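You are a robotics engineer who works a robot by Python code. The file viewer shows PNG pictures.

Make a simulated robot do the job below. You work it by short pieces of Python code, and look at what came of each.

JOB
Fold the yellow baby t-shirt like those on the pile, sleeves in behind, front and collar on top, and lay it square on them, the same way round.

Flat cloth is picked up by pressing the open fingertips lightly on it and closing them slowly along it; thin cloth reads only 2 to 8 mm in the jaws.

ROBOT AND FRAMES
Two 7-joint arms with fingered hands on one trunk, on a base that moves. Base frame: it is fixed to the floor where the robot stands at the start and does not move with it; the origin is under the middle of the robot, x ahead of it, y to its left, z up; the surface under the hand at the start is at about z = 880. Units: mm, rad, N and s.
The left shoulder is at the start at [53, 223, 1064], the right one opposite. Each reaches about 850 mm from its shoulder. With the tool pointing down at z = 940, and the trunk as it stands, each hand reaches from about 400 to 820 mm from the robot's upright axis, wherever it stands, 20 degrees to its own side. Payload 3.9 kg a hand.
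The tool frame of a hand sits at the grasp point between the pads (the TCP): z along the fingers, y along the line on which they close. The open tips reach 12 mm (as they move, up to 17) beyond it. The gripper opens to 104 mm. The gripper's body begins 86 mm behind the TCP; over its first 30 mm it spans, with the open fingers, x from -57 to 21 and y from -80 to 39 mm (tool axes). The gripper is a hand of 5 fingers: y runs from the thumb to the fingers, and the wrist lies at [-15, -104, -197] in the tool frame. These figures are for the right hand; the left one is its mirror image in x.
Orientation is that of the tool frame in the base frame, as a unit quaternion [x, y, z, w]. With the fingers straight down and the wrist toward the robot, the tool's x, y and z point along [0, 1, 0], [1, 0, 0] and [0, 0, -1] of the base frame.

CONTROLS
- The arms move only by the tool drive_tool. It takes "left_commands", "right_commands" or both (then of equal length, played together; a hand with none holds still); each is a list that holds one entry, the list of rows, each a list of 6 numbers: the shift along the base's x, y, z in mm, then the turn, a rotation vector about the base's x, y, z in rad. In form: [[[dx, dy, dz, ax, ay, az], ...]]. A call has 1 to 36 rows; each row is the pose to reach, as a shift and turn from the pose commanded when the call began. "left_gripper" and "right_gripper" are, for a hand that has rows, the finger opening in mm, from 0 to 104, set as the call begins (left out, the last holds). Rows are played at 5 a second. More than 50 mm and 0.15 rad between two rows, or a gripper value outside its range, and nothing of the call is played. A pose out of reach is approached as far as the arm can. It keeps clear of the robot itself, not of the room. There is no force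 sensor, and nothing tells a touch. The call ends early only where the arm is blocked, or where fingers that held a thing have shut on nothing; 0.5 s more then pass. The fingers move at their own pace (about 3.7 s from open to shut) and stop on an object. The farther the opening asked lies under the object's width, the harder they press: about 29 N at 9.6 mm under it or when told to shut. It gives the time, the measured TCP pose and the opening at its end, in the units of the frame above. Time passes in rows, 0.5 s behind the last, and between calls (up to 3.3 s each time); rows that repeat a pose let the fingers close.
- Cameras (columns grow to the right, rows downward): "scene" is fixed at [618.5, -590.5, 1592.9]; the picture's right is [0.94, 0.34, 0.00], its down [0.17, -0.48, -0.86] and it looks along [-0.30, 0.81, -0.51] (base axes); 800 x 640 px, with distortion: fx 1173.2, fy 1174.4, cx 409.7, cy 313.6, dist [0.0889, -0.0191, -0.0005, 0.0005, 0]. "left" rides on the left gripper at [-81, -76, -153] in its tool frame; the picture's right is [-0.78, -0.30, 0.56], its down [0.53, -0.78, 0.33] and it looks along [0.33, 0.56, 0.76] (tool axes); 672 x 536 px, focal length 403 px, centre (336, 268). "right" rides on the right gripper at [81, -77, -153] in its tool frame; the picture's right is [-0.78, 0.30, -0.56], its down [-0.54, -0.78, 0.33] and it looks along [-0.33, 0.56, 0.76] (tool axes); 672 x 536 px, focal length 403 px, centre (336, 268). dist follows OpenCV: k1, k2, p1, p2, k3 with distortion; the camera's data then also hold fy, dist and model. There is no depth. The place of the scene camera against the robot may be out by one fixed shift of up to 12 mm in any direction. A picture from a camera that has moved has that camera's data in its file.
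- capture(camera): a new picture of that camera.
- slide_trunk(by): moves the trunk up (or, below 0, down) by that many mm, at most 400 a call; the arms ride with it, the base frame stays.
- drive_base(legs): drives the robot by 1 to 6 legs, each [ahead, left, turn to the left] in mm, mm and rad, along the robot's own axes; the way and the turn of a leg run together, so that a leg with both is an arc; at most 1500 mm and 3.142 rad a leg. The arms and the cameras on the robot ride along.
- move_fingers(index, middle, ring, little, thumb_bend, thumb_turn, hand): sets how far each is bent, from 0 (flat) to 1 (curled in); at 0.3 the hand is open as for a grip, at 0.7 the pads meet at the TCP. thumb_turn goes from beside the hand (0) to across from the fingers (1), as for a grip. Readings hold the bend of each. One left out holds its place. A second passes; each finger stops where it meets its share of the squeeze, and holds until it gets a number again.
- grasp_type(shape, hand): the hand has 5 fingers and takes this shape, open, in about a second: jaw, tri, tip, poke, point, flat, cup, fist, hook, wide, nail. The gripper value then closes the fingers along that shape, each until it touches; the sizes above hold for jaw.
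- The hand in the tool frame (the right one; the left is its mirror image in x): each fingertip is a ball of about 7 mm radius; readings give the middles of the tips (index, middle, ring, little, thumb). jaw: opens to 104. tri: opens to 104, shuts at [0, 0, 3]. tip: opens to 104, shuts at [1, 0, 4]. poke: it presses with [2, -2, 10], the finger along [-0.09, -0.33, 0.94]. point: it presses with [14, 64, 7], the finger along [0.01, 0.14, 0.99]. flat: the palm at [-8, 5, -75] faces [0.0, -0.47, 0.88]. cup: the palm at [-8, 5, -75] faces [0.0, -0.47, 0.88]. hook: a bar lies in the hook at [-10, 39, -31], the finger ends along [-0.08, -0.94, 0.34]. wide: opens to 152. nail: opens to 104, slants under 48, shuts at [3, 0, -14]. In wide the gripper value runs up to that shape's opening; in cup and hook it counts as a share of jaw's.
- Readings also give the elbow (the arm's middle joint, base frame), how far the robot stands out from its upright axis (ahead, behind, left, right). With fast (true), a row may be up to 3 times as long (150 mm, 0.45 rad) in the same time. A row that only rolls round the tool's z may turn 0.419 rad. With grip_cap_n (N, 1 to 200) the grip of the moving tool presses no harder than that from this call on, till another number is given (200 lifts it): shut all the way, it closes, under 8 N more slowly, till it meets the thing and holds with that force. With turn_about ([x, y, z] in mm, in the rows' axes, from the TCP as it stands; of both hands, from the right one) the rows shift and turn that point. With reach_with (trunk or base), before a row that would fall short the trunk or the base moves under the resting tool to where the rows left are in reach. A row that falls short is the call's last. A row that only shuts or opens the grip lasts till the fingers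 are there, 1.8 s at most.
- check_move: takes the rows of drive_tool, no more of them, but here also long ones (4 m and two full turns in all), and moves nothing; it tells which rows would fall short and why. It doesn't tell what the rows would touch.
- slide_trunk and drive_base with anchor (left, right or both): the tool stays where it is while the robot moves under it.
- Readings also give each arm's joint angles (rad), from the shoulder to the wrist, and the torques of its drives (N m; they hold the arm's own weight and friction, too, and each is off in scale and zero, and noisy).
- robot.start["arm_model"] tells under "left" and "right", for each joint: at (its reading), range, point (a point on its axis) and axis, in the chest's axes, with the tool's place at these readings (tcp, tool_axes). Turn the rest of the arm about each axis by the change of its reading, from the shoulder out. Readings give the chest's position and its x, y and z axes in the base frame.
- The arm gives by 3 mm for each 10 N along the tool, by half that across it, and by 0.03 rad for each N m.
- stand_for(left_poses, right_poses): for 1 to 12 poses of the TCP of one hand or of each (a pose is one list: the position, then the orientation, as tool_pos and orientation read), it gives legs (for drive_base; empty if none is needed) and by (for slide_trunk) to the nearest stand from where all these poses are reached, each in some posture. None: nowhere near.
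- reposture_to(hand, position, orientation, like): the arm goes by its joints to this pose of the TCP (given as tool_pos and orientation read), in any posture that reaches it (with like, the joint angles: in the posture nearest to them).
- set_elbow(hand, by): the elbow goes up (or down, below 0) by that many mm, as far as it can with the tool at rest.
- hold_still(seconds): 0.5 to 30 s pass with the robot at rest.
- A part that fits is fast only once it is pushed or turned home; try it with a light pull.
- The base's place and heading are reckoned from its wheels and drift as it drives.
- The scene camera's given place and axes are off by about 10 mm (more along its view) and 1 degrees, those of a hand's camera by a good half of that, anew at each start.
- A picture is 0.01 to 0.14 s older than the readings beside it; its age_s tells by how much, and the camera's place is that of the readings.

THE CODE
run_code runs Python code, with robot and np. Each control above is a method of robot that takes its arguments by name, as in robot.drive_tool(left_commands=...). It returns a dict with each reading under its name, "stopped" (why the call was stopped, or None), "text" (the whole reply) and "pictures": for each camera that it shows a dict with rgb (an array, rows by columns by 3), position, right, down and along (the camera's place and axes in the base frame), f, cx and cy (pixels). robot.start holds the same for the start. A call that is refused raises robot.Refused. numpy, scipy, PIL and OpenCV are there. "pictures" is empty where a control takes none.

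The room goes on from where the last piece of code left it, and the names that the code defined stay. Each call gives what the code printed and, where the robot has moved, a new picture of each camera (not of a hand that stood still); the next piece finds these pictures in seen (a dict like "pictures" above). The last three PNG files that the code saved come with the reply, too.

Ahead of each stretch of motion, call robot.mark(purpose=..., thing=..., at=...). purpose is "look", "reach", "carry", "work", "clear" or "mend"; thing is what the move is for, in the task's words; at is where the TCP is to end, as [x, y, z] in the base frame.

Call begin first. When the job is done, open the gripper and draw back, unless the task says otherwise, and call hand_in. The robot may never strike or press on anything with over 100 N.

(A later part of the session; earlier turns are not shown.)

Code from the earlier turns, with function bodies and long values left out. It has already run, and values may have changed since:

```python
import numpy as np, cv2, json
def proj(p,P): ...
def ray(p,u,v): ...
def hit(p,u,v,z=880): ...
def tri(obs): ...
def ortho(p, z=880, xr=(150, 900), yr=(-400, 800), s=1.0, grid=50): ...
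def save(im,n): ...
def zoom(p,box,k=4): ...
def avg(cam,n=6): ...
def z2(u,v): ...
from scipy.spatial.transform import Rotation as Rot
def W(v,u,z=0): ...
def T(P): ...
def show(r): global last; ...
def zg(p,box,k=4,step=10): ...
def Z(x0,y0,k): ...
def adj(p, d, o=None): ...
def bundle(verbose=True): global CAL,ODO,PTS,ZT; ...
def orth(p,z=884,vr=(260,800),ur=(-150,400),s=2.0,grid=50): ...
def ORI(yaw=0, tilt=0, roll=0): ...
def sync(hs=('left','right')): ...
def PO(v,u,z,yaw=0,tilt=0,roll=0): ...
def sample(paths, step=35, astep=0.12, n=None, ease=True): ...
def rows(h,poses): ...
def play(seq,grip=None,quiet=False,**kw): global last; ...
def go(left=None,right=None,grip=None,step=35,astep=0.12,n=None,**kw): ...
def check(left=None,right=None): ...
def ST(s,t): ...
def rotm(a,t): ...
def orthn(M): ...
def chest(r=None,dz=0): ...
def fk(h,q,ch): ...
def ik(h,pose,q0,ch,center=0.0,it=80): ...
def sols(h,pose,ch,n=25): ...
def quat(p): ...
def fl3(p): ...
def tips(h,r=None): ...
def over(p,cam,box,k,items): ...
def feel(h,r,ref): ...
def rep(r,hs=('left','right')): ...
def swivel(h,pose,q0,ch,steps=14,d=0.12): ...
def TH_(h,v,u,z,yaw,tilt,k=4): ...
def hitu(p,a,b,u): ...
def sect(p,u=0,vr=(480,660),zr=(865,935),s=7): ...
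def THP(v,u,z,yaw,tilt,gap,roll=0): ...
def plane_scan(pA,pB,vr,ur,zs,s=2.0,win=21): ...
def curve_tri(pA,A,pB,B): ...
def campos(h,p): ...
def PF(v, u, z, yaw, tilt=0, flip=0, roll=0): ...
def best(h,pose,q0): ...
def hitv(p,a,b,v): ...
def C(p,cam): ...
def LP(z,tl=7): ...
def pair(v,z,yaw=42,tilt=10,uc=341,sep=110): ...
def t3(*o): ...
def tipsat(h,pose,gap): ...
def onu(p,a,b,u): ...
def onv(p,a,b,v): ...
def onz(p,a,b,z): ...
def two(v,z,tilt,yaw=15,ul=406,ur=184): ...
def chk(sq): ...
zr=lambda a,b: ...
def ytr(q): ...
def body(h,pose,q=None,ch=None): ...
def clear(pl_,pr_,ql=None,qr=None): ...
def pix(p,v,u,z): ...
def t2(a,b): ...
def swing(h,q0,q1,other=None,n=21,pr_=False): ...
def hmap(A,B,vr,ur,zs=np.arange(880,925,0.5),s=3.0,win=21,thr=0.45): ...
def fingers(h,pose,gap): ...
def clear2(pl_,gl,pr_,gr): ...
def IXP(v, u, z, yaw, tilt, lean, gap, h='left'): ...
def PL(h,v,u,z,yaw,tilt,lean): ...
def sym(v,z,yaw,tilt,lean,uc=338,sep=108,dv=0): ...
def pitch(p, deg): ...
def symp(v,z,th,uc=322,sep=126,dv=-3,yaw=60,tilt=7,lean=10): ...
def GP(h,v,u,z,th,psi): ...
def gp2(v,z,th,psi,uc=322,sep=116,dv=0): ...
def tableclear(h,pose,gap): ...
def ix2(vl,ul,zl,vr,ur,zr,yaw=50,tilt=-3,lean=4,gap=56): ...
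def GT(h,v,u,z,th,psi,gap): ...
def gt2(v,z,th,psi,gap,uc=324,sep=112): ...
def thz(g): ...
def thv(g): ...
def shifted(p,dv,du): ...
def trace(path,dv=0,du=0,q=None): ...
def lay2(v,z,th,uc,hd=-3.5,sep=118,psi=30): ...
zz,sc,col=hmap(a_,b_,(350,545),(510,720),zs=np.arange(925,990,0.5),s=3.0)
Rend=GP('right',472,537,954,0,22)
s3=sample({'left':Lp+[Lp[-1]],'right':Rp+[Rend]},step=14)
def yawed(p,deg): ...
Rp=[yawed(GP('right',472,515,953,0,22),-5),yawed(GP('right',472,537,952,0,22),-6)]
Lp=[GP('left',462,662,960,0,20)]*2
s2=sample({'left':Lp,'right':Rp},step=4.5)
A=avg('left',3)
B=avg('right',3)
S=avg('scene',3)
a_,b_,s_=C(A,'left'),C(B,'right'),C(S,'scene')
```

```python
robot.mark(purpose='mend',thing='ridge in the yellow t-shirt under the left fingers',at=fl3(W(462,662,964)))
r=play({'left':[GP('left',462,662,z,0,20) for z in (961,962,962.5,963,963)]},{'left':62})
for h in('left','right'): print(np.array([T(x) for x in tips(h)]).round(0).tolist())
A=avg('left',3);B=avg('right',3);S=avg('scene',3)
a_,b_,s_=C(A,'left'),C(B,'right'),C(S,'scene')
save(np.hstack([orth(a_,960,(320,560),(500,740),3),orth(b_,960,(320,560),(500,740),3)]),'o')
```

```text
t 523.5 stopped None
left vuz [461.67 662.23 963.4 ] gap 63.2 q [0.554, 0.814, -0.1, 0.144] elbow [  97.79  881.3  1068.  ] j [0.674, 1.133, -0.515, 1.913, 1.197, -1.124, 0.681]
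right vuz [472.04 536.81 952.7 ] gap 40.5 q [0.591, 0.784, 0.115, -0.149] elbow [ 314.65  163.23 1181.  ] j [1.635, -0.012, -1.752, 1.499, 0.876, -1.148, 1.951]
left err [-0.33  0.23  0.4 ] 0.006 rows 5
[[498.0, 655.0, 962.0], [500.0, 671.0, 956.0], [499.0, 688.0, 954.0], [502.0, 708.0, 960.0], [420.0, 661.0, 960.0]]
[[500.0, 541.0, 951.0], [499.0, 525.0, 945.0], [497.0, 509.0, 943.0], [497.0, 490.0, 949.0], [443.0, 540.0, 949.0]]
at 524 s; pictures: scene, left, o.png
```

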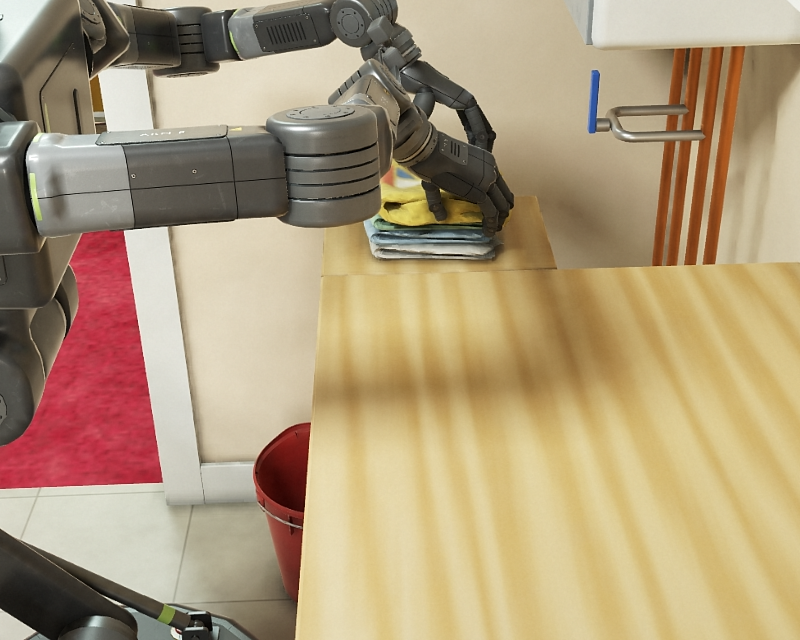

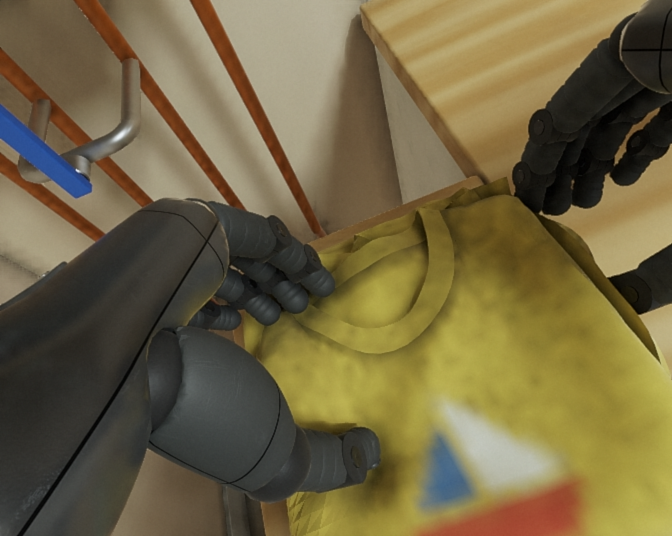

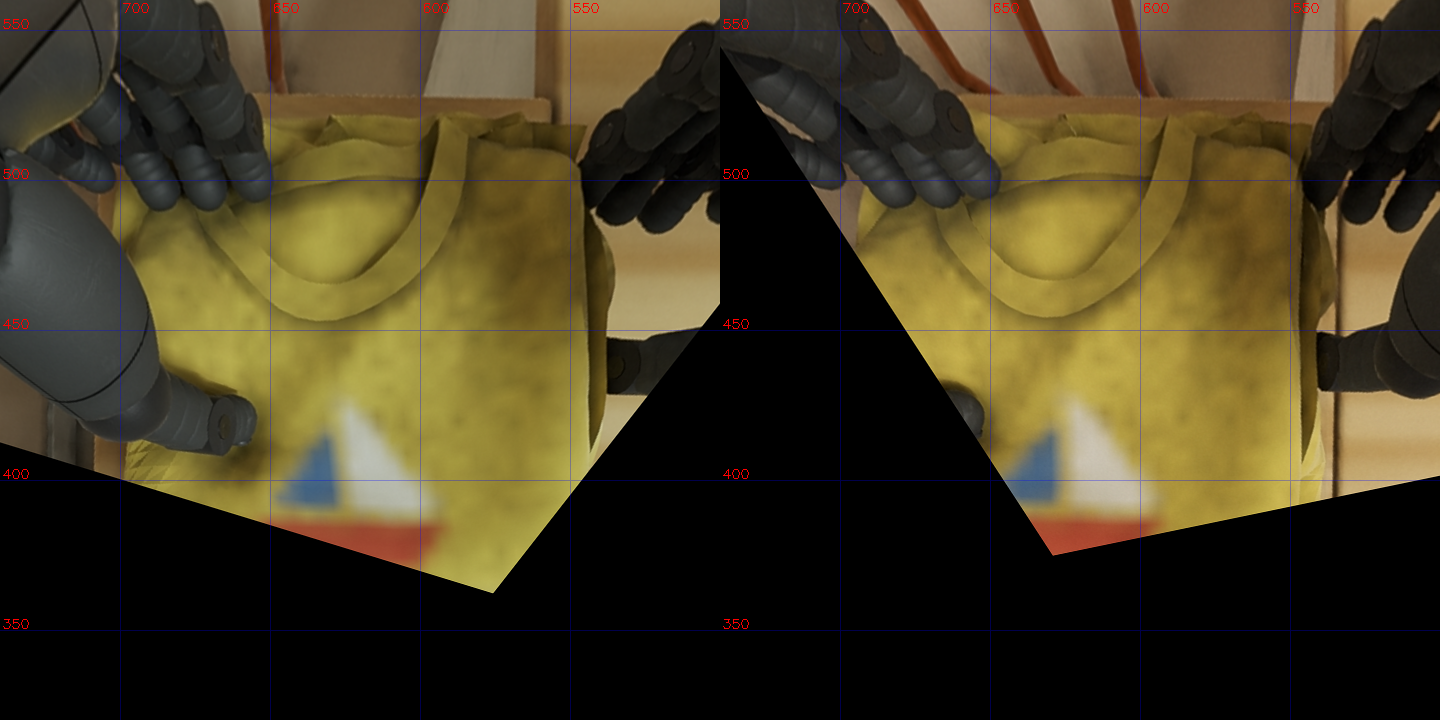

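```python
Lp=[GP('left',462,662,985,0,20),GP('left',462,675,1015,-4,23),GP('left',464,695,1040,-9,27),GP('left',466,708,1050,-12,29)]
Rp=[yawed(GP('right',472,536,952,0,22),-6),yawed(GP('right',472,512,957,0,22),-5),yawed(GP('right',468,500,1005,-6,26),-3),yawed(GP('right',462,520,1050,-12,29),-2)]
s2=sample({'left':Lp,'right':Rp},step=16,astep=0.08);print(len(s2['left']));assert chk(s2)
robot.mark(purpose='clear',thing='folded yellow t-shirt on the pile',at=fl3(Rp[-1][0]))
r=play(s2,{'left':62,'right':42})
A=avg('left',5);B=avg('right',5);S=avg('scene',5)
a_,b_,s_=C(A,'left'),C(B,'right'),C(S,'scene')
save(zoom(S,(330,100,560,290),5),'s')
save(np.hstack([orth(a_,962,(320,560),(500,740),3),orth(b_,962,(320,560),(500,740),3)]),'o')
zz,sc,col=hmap(a_,b_,(350,545),(510,720),zs=np.arange(925,1000,0.5),s=3.0)
print('   ',list(range(700,515,-15)))
for v in range(525,360,-15): print(v,[int(zz[int((545-v)*3),int((720-u)*3)]) if sc[int((545-v)*3),int((720-u)*3)]>0.55 else 0 for u in range(700,515,-15)])
```

```text
11
t 526.3 stopped None
left vuz [ 465.59  708.03 1050.5 ] gap 61.8 q [0.519, 0.811, -0.223, 0.15] elbow [ 133.82  874.49 1093.  ] j [0.951, 1.089, -0.464, 1.613, 1.511, -1.484, 0.565]
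right vuz [ 462.    519.71 1050.7 ] gap 40.5 q [0.575, 0.773, 0.059, -0.26] elbow [ 311.2  119.4 1221. ] j [1.744, 0.124, -1.566, 1.51, 1.276, -1.129, 1.716]
left err [-0.41  0.03  0.5 ] 0.002 rows 11
right err [ 0.   -0.29  0.7 ] 0.005 rows 11
    [700, 685, 670, 655, 640, 625, 610, 595, 580, 565, 550, 535, 520]
525 [0, 944, 947, 987, 989, 985, 965, 970, 0, 0, 926, 0, 991]
510 [944, 945, 949, 951, 964, 964, 965, 958, 957, 959, 952, 951, 0]
495 [944, 0, 954, 956, 972, 967, 960, 959, 958, 964, 964, 959, 925]
480 [954, 960, 958, 960, 957, 959, 964, 961, 958, 960, 963, 962, 0]
465 [959, 967, 963, 958, 954, 961, 964, 962, 958, 971, 966, 965, 936]
450 [968, 970, 966, 960, 957, 961, 961, 960, 958, 965, 967, 942, 956]
435 [965, 970, 962, 959, 931, 960, 958, 958, 958, 934, 967, 969, 0]
420 [966, 971, 966, 961, 990, 960, 957, 957, 959, 966, 967, 947, 925]
405 [957, 975, 970, 968, 966, 961, 958, 959, 962, 966, 0, 0, 0]
390 [0, 971, 971, 970, 981, 999, 991, 963, 966, 970, 968, 994, 0]
375 [0, 0, 933, 963, 959, 950, 968, 967, 969, 970, 960, 958, 925]
at 526 s; pictures: scene, right, left, s.png, o.png
```

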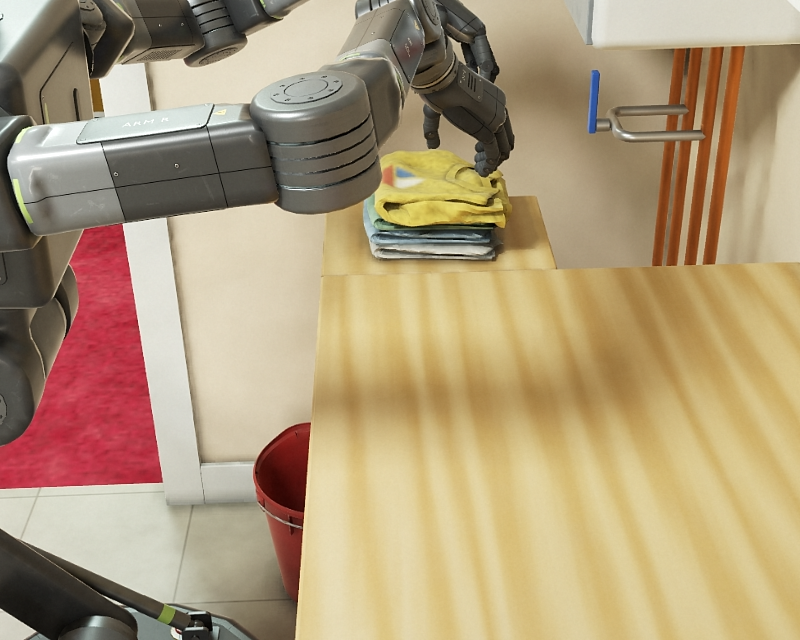

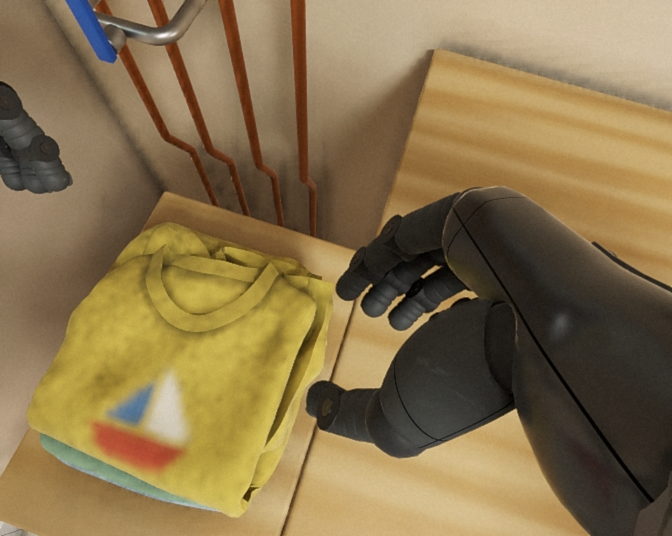

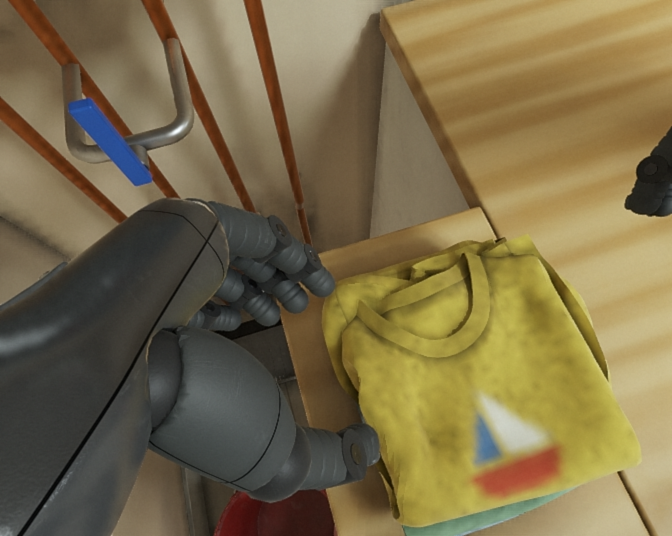

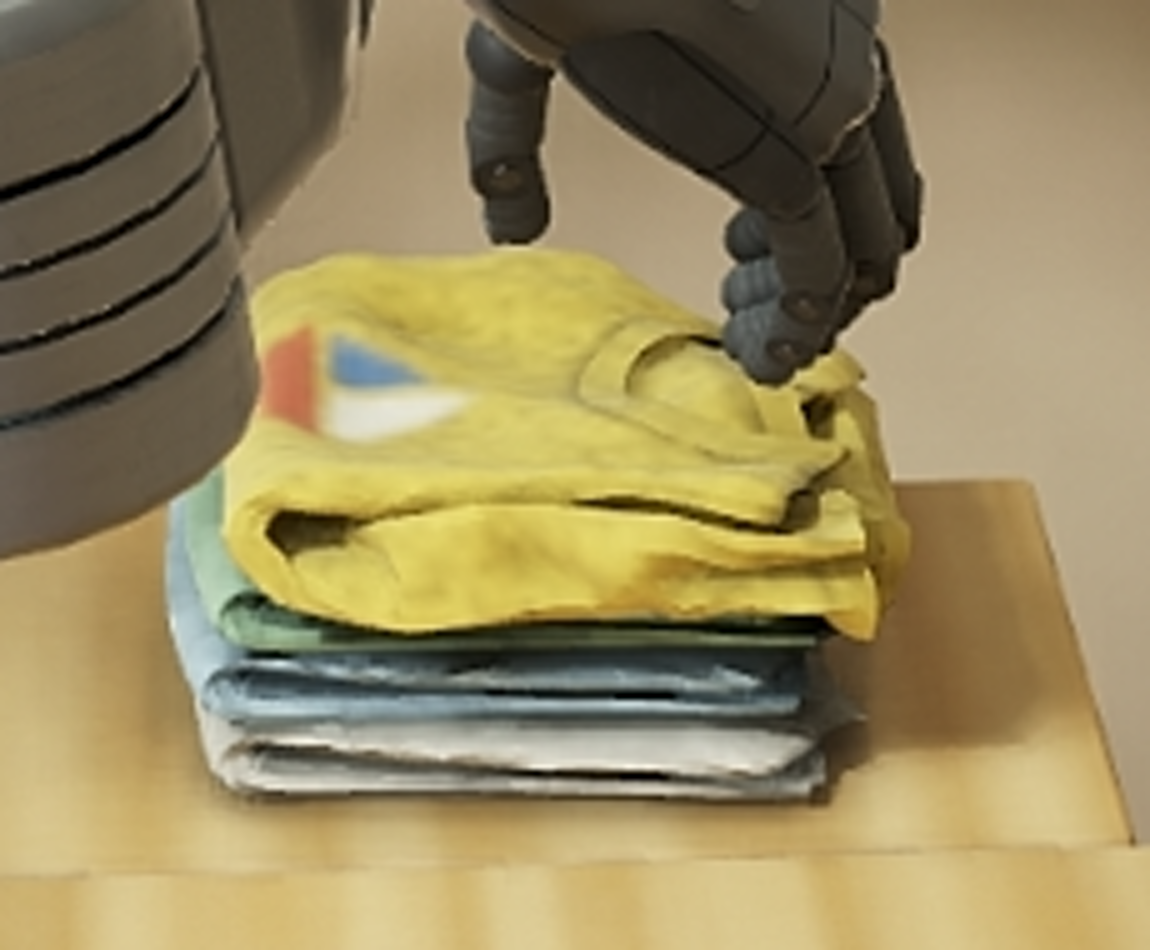

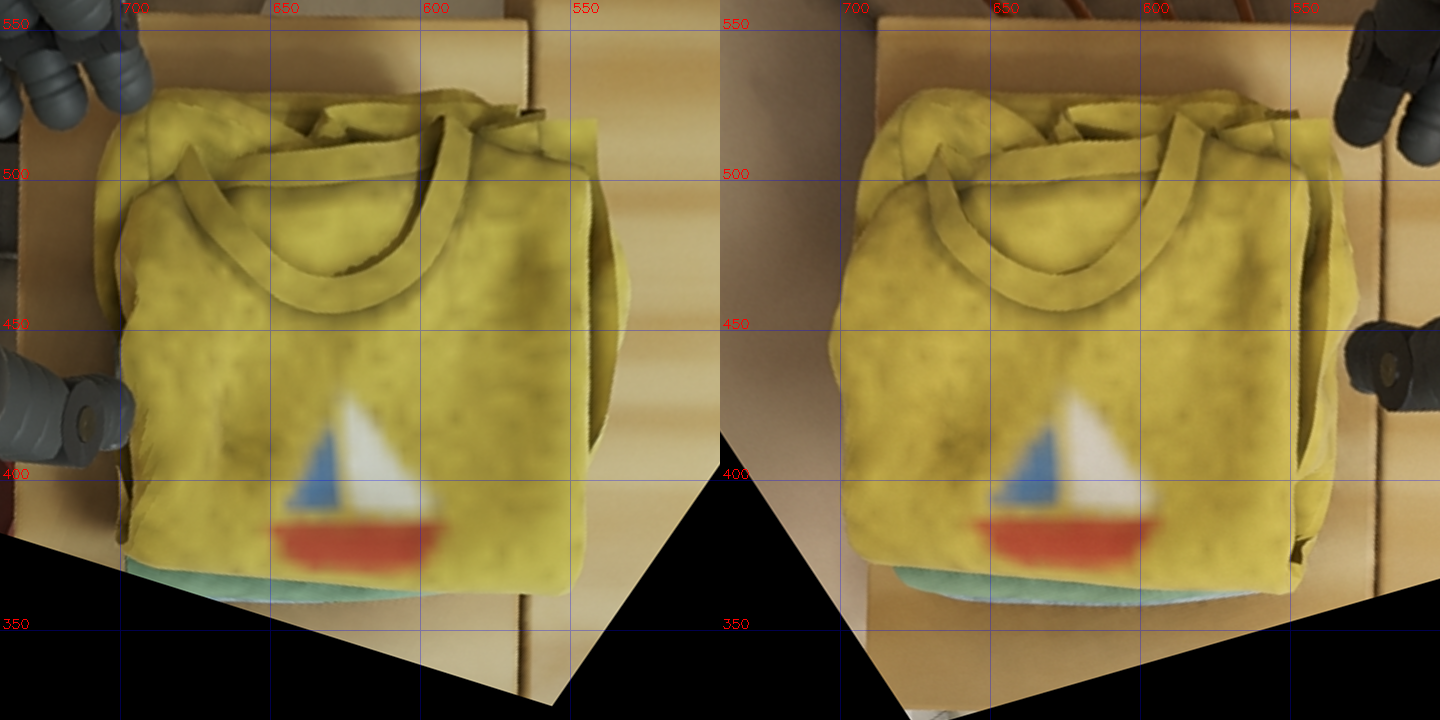

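```python
def LS(u,z): return yawed(GP('left',472,u,z,0,20),7)
def RS(u,z): return yawed(GP('right',449,u,z,0,9),-8)
Lp=[yawed(GP('left',469,724,1005,-5,24),3),LS(728,965),LS(724,951),LS(707,951)]
Rp=[yawed(GP('right',455,508,1005,-5,17),-5),RS(506,968),RS(512,956),RS(541,956)]
print(clear2(Lp[-1],36,Rp[-1],30),np.array([T(x) for x in tipsat('left',Lp[-1],36)]).round(0).tolist(),np.array([T(x) for x in tipsat('right',Rp[-1],30)]).round(0).tolist())
s1=sample({'left':Lp[:3],'right':Rp[:3]},step=14,astep=0.08)
n=8
s1['left']+=[LS(724-17*(i+1)/n,951) for i in range(n)]; s1['right']+=[RS(512+29*(i+1)/n,956) for i in range(n)]
print(len(s1['left']));assert chk(s1)
robot.mark(purpose='work',thing='square the sides of the yellow t-shirt on the pile',at=fl3(Rp[-1][0]))
r=play(s1,{'left':36,'right':30})
for h in('left','right'): print(np.array([T(x) for x in tips(h)]).round(0).tolist())
A=avg('left',3);B=avg('right',3);S=avg('scene',3)
a_,b_,s_=C(A,'left'),C(B,'right'),C(S,'scene')
save(zoom(S,(330,100,560,290),5),'s')
save(np.hstack([orth(a_,962,(320,560),(500,740),3),orth(b_,962,(320,560),(500,740),3)]),'o')
```

```text
(17, 70, 70) [[498.0, 703.0, 949.0], [496.0, 719.0, 943.0], [495.0, 735.0, 942.0], [494.0, 754.0, 948.0], [446.0, 703.0, 948.0]] [[472.0, 544.0, 953.0], [469.0, 528.0, 950.0], [468.0, 511.0, 952.0], [468.0, 495.0, 961.0], [426.0, 545.0, 953.0]]
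17
t 530.0 stopped None
left vuz [471.31 707.26 951.6 ] gap 35.6 q [0.502, 0.847, -0.089, 0.151] elbow [  82.17  890.74 1078.  ] j [0.616, 1.194, -0.499, 1.857, 1.173, -1.047, 0.731]
right vuz [448.67 541.37 956.4 ] gap 30.8 q [0.615, 0.785, 0.047, -0.059] elbow [ 308.26  206.67 1159.  ] j [1.555, -0.145, -1.606, 1.405, 0.86, -1.484, 1.768]
left err [-0.69  0.26  0.6 ] 0.003 rows 17
right err [-0.33  0.37  0.4 ] 0.007 rows 17
[[498.0, 703.0, 950.0], [495.0, 719.0, 944.0], [494.0, 736.0, 943.0], [492.0, 755.0, 948.0], [446.0, 704.0, 948.0]]
[[471.0, 544.0, 953.0], [469.0, 528.0, 951.0], [468.0, 512.0, 952.0], [468.0, 494.0, 962.0], [426.0, 545.0, 953.0]]
at 530 s; pictures: scene, right, left, s.png, o.png
```

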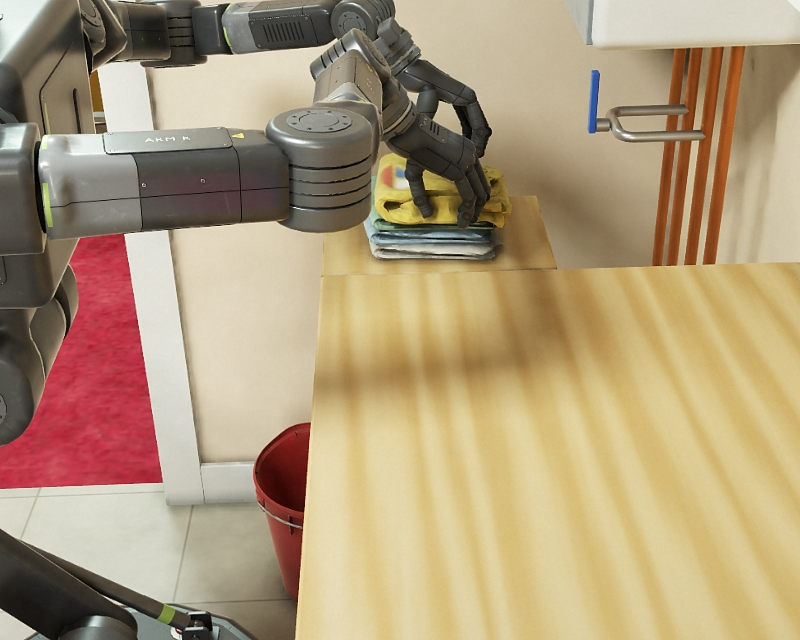

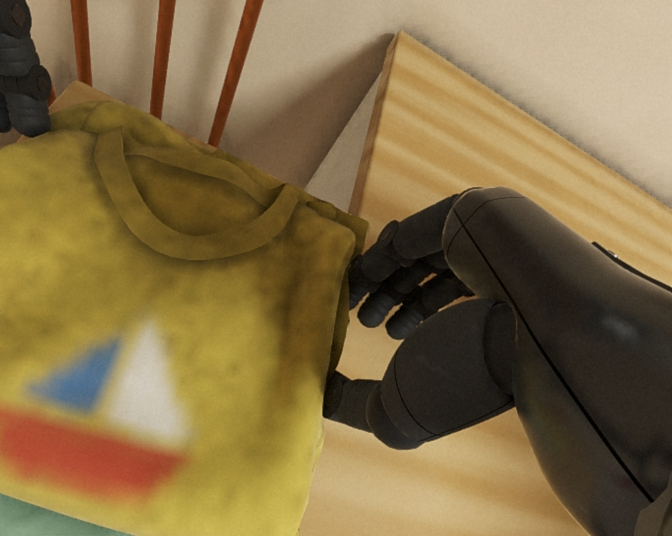

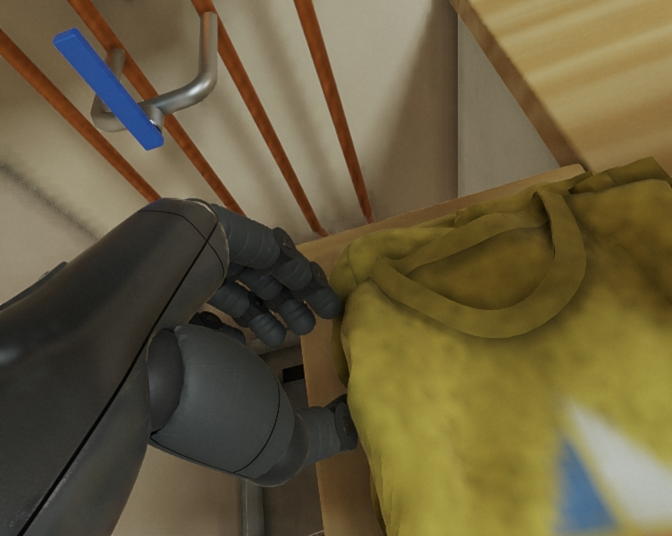

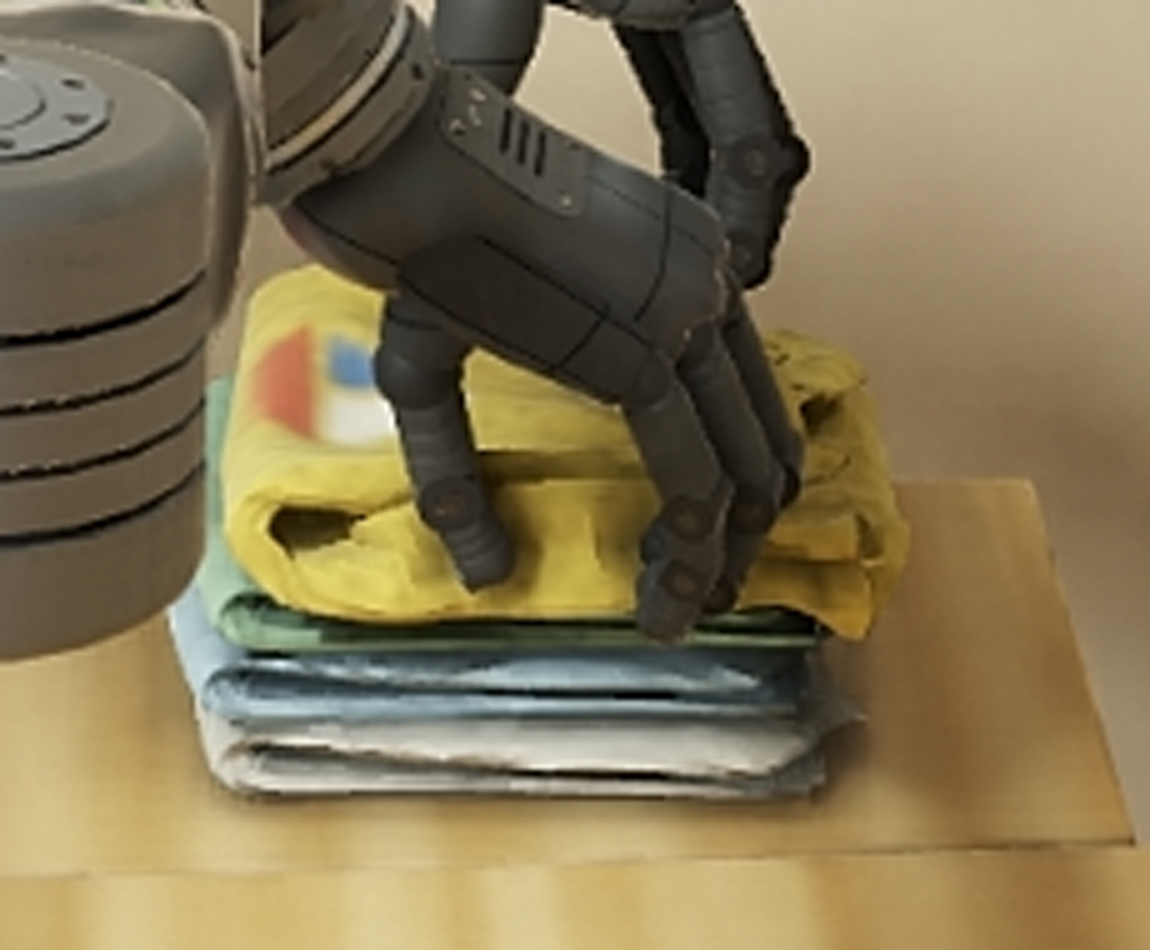

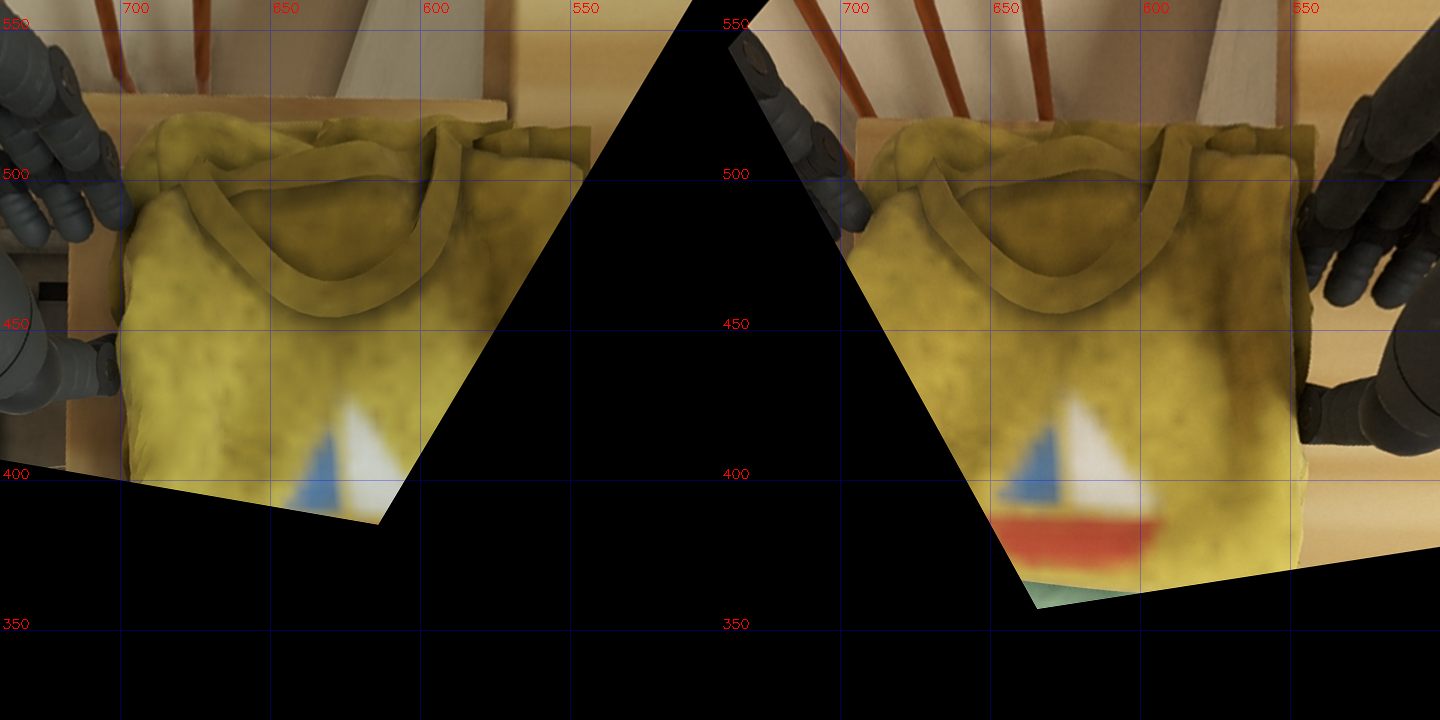

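```python
sL=[LS(705.5,951),LS(704,951),LS(704,951)]; sR=[RS(544,956),RS(547,956),RS(548,956)]
robot.mark(purpose='work',thing='square the sides of the yellow t-shirt on the pile',at=fl3(sR[-1][0]))
r=play({'left':sL,'right':sR},{'left':36,'right':30},quiet=True)
Lp=[LS(722,952),yawed(GP('left',468,730,1000,-5,24),3),GP('left',462,716,1052,-12,29)]
Rp=[RS(520,957),yawed(GP('right',452,505,1002,-5,17),-5),yawed(GP('right',456,518,1052,-12,27),-2)]
s2=sample({'left':Lp,'right':Rp},step=13,astep=0.08);print(len(s2['left']));assert chk(s2)
robot.mark(purpose='clear',thing='folded yellow t-shirt on the pile',at=fl3(Rp[-1][0]))
r=play(s2,{'left':36,'right':30})
A=avg('left',5);B=avg('right',5);S=avg('scene',5)
a_,b_,s_=C(A,'left'),C(B,'right'),C(S,'scene')
save(zoom(S,(330,100,560,290),5),'s')
save(np.hstack([orth(a_,962,(320,560),(500,740),3),orth(b_,962,(320,560),(500,740),3)]),'o')
zz,sc,col=hmap(a_,b_,(350,545),(510,720),zs=np.arange(925,1000,0.5),s=3.0)
print('   ',list(range(700,515,-15)))
for v in range(525,360,-15): print(v,[int(zz[int((545-v)*3),int((720-u)*3)]) if sc[int((545-v)*3),int((720-u)*3)]>0.55 else 0 for u in range(700,515,-15)])
```

```text
12
t 534.5 stopped None
left vuz [ 461.41  715.93 1052.8 ] gap 36.2 q [0.519, 0.811, -0.223, 0.15] elbow [ 128.06  878.94 1097.  ] j [0.949, 1.114, -0.464, 1.609, 1.534, -1.478, 0.55]
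right vuz [ 456.4   518.06 1053.  ] gap 31.1 q [0.577, 0.777, 0.05, -0.247] elbow [ 314.34  129.99 1168.  ] j [1.567, 0.091, -1.325, 1.515, 1.105, -1.36, 1.634]
left err [-0.59 -0.07  0.8 ] 0.002 rows 12
right err [0.4  0.06 1.  ] 0.003 rows 12
    [700, 685, 670, 655, 640, 625, 610, 595, 580, 565, 550, 535, 520]
525 [948, 944, 946, 948, 984, 983, 947, 967, 0, 952, 945, 932, 995]
510 [948, 964, 0, 950, 963, 966, 955, 957, 955, 960, 955, 0, 0]
495 [0, 953, 955, 956, 974, 968, 959, 958, 956, 965, 964, 960, 0]
480 [955, 963, 959, 959, 958, 959, 964, 961, 957, 967, 966, 944, 0]
465 [960, 968, 963, 958, 954, 960, 964, 962, 958, 973, 969, 942, 0]
450 [968, 971, 966, 959, 957, 959, 961, 960, 958, 968, 970, 946, 964]
435 [965, 971, 965, 959, 959, 958, 959, 957, 958, 970, 970, 952, 0]
420 [957, 972, 967, 961, 962, 959, 957, 956, 958, 967, 969, 0, 925]
405 [965, 974, 970, 967, 966, 961, 957, 958, 960, 966, 0, 0, 0]
390 [0, 971, 970, 970, 978, 965, 933, 962, 966, 973, 968, 990, 0]
375 [0, 0, 934, 963, 960, 954, 968, 966, 968, 970, 938, 0, 928]
at 535 s; pictures: scene, right, left, s.png, o.png
```

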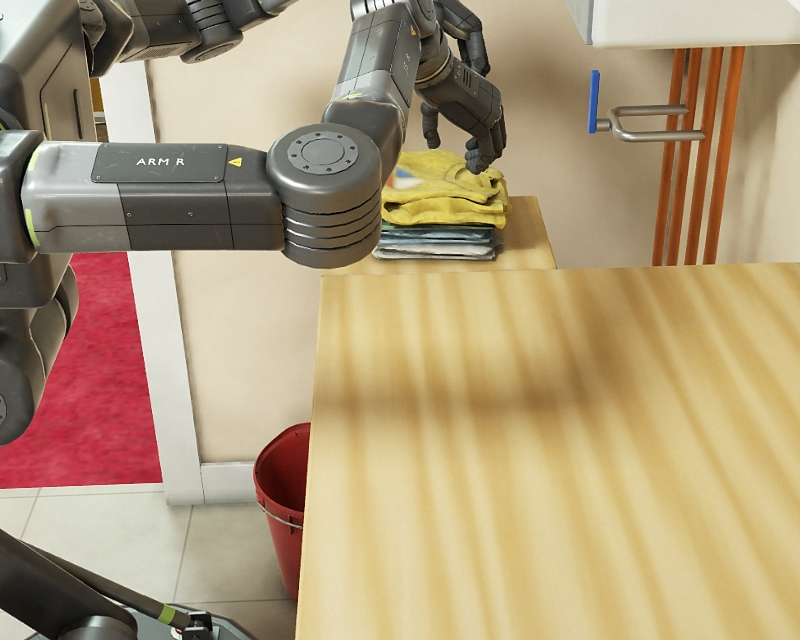

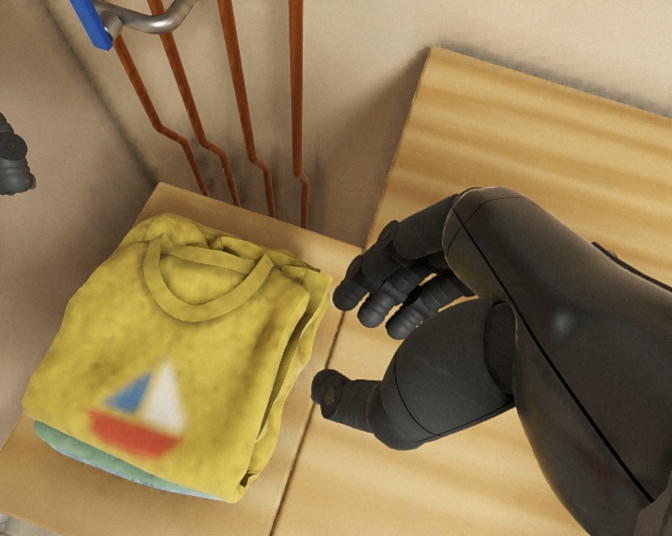

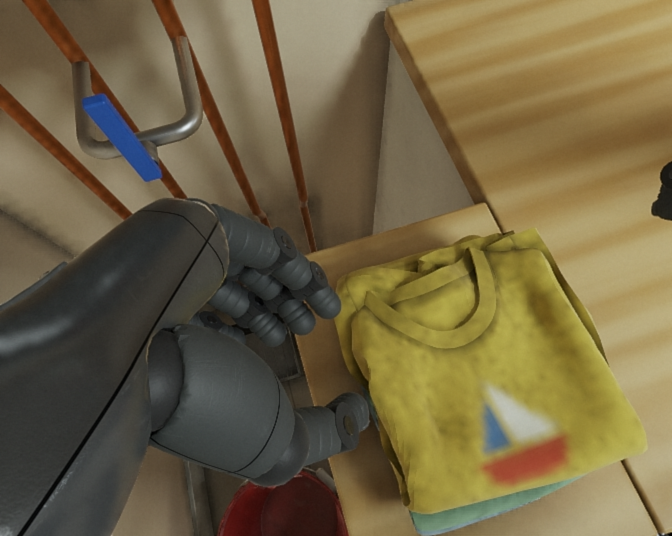

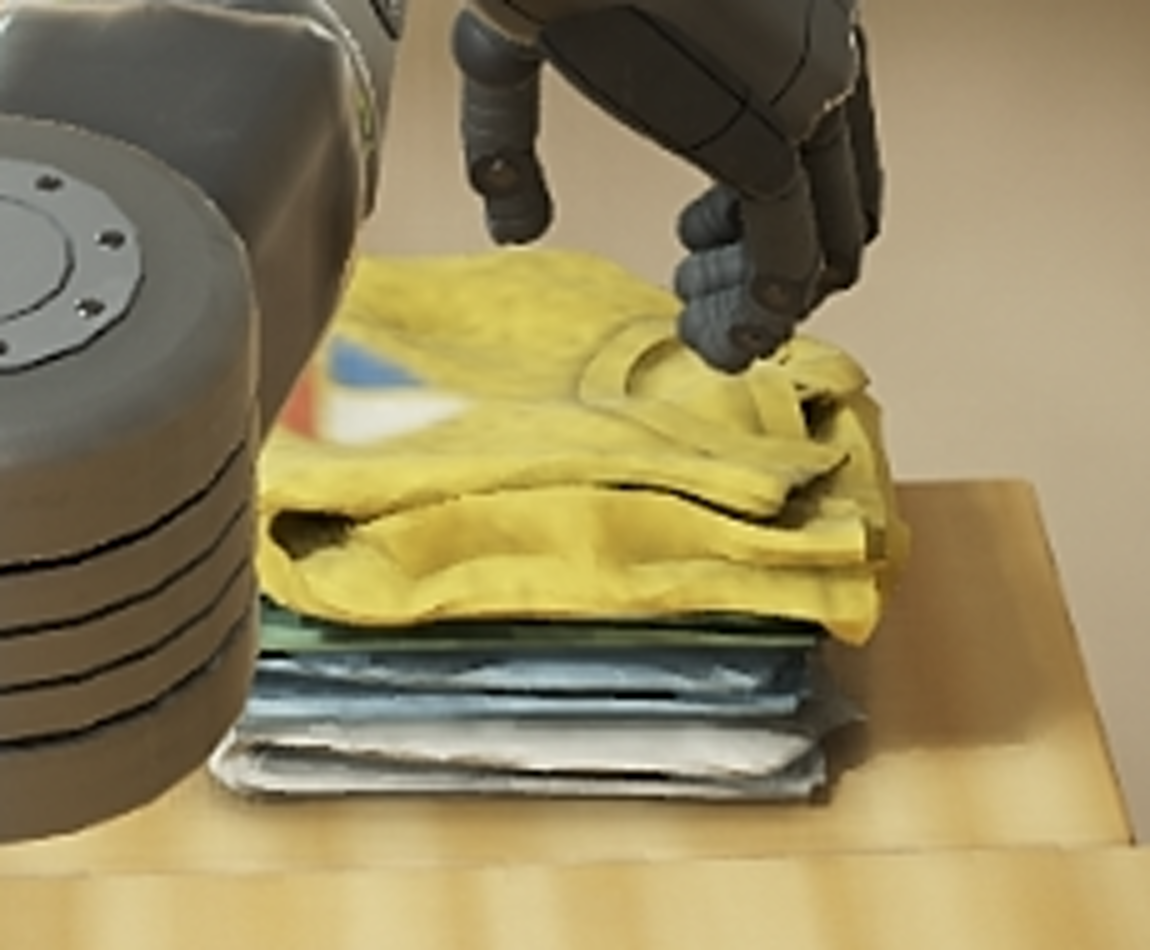

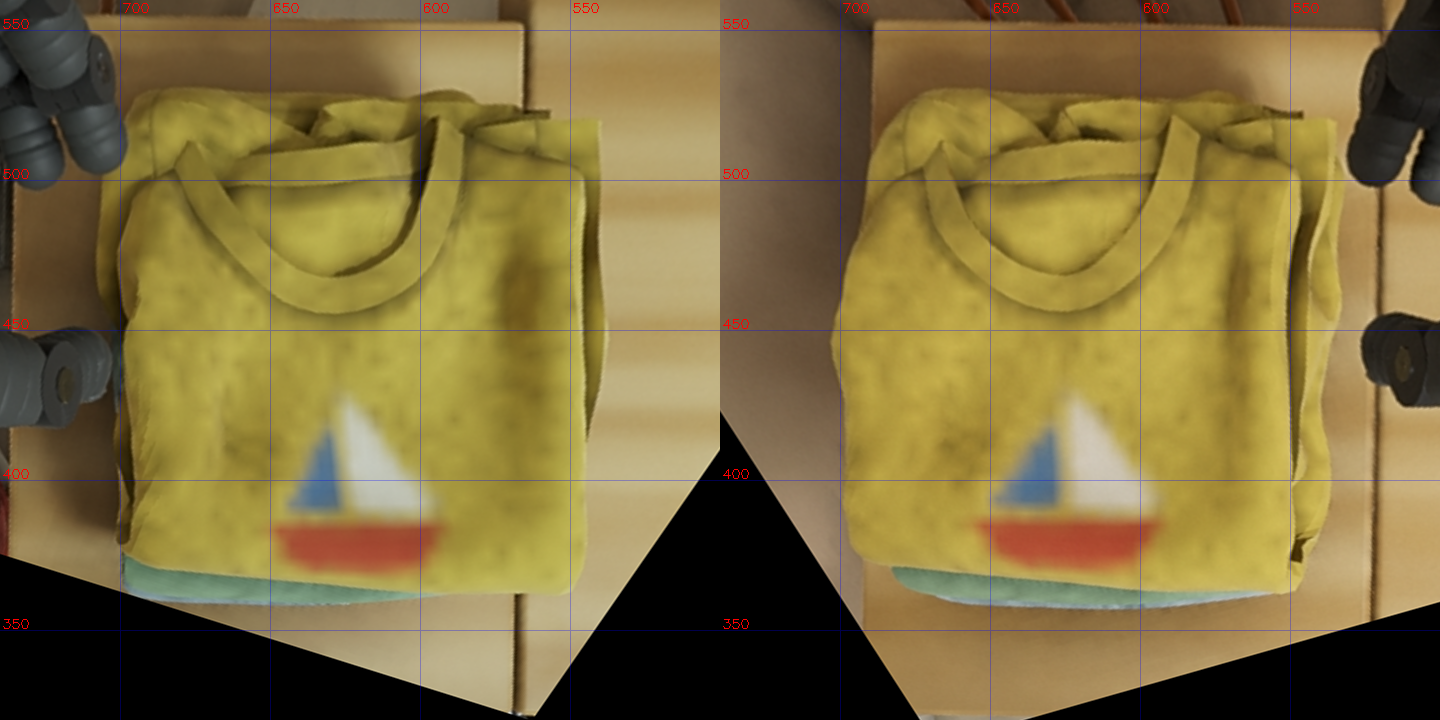

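```python
Lp=[GP('left',400,705,1085,-4,29),GP('left',305,680,1100,6,28)]
Rp=[GP('right',410,450,1080,-5,26),GP('right',350,290,1085,4,24)]
s2=sample({'left':Lp,'right':Rp},step=30,astep=0.1);print(len(s2['left']));assert chk(s2)
robot.mark(purpose='clear',thing='folded yellow t-shirt on the pile',at=fl3(Rp[-1][0]))
r=play(s2,{'left':90,'right':90})
A=avg('left',5);B=avg('right',5);S=avg('scene',8)
S0=robot.start['pictures']['scene']
save(np.hstack([zoom(S0,(310,110,570,290),3),zoom(S,(310,110,570,290),3)]),'s')
save(np.hstack([S0['rgb'],S['rgb']]),'c')
save(np.hstack([A['rgb'],B['rgb']]),'o')
```

```text
10
t 537.7 stopped None
left vuz [ 305.08  680.09 1100.9 ] gap 91.0 q [0.553, 0.796, -0.092, 0.229] elbow [-100.91  885.03 1287.  ] j [0.857, 2.073, -0.74, 2.34, 2.056, -0.567, 0.464]
right vuz [ 349.91  289.97 1085.3 ] gap 89.6 q [0.543, 0.813, 0.144, -0.153] elbow [ 208.89  -97.12 1173.  ] j [1.56, 0.871, -1.206, 2.412, 1.091, -1.407, 1.651]
left err [0.08 0.09 0.9 ] 0.005 rows 10
right err [-0.09 -0.03  0.3 ] 0.002 rows 10
at 538 s; pictures: scene, right, left, s.png, c.png, o.png
```

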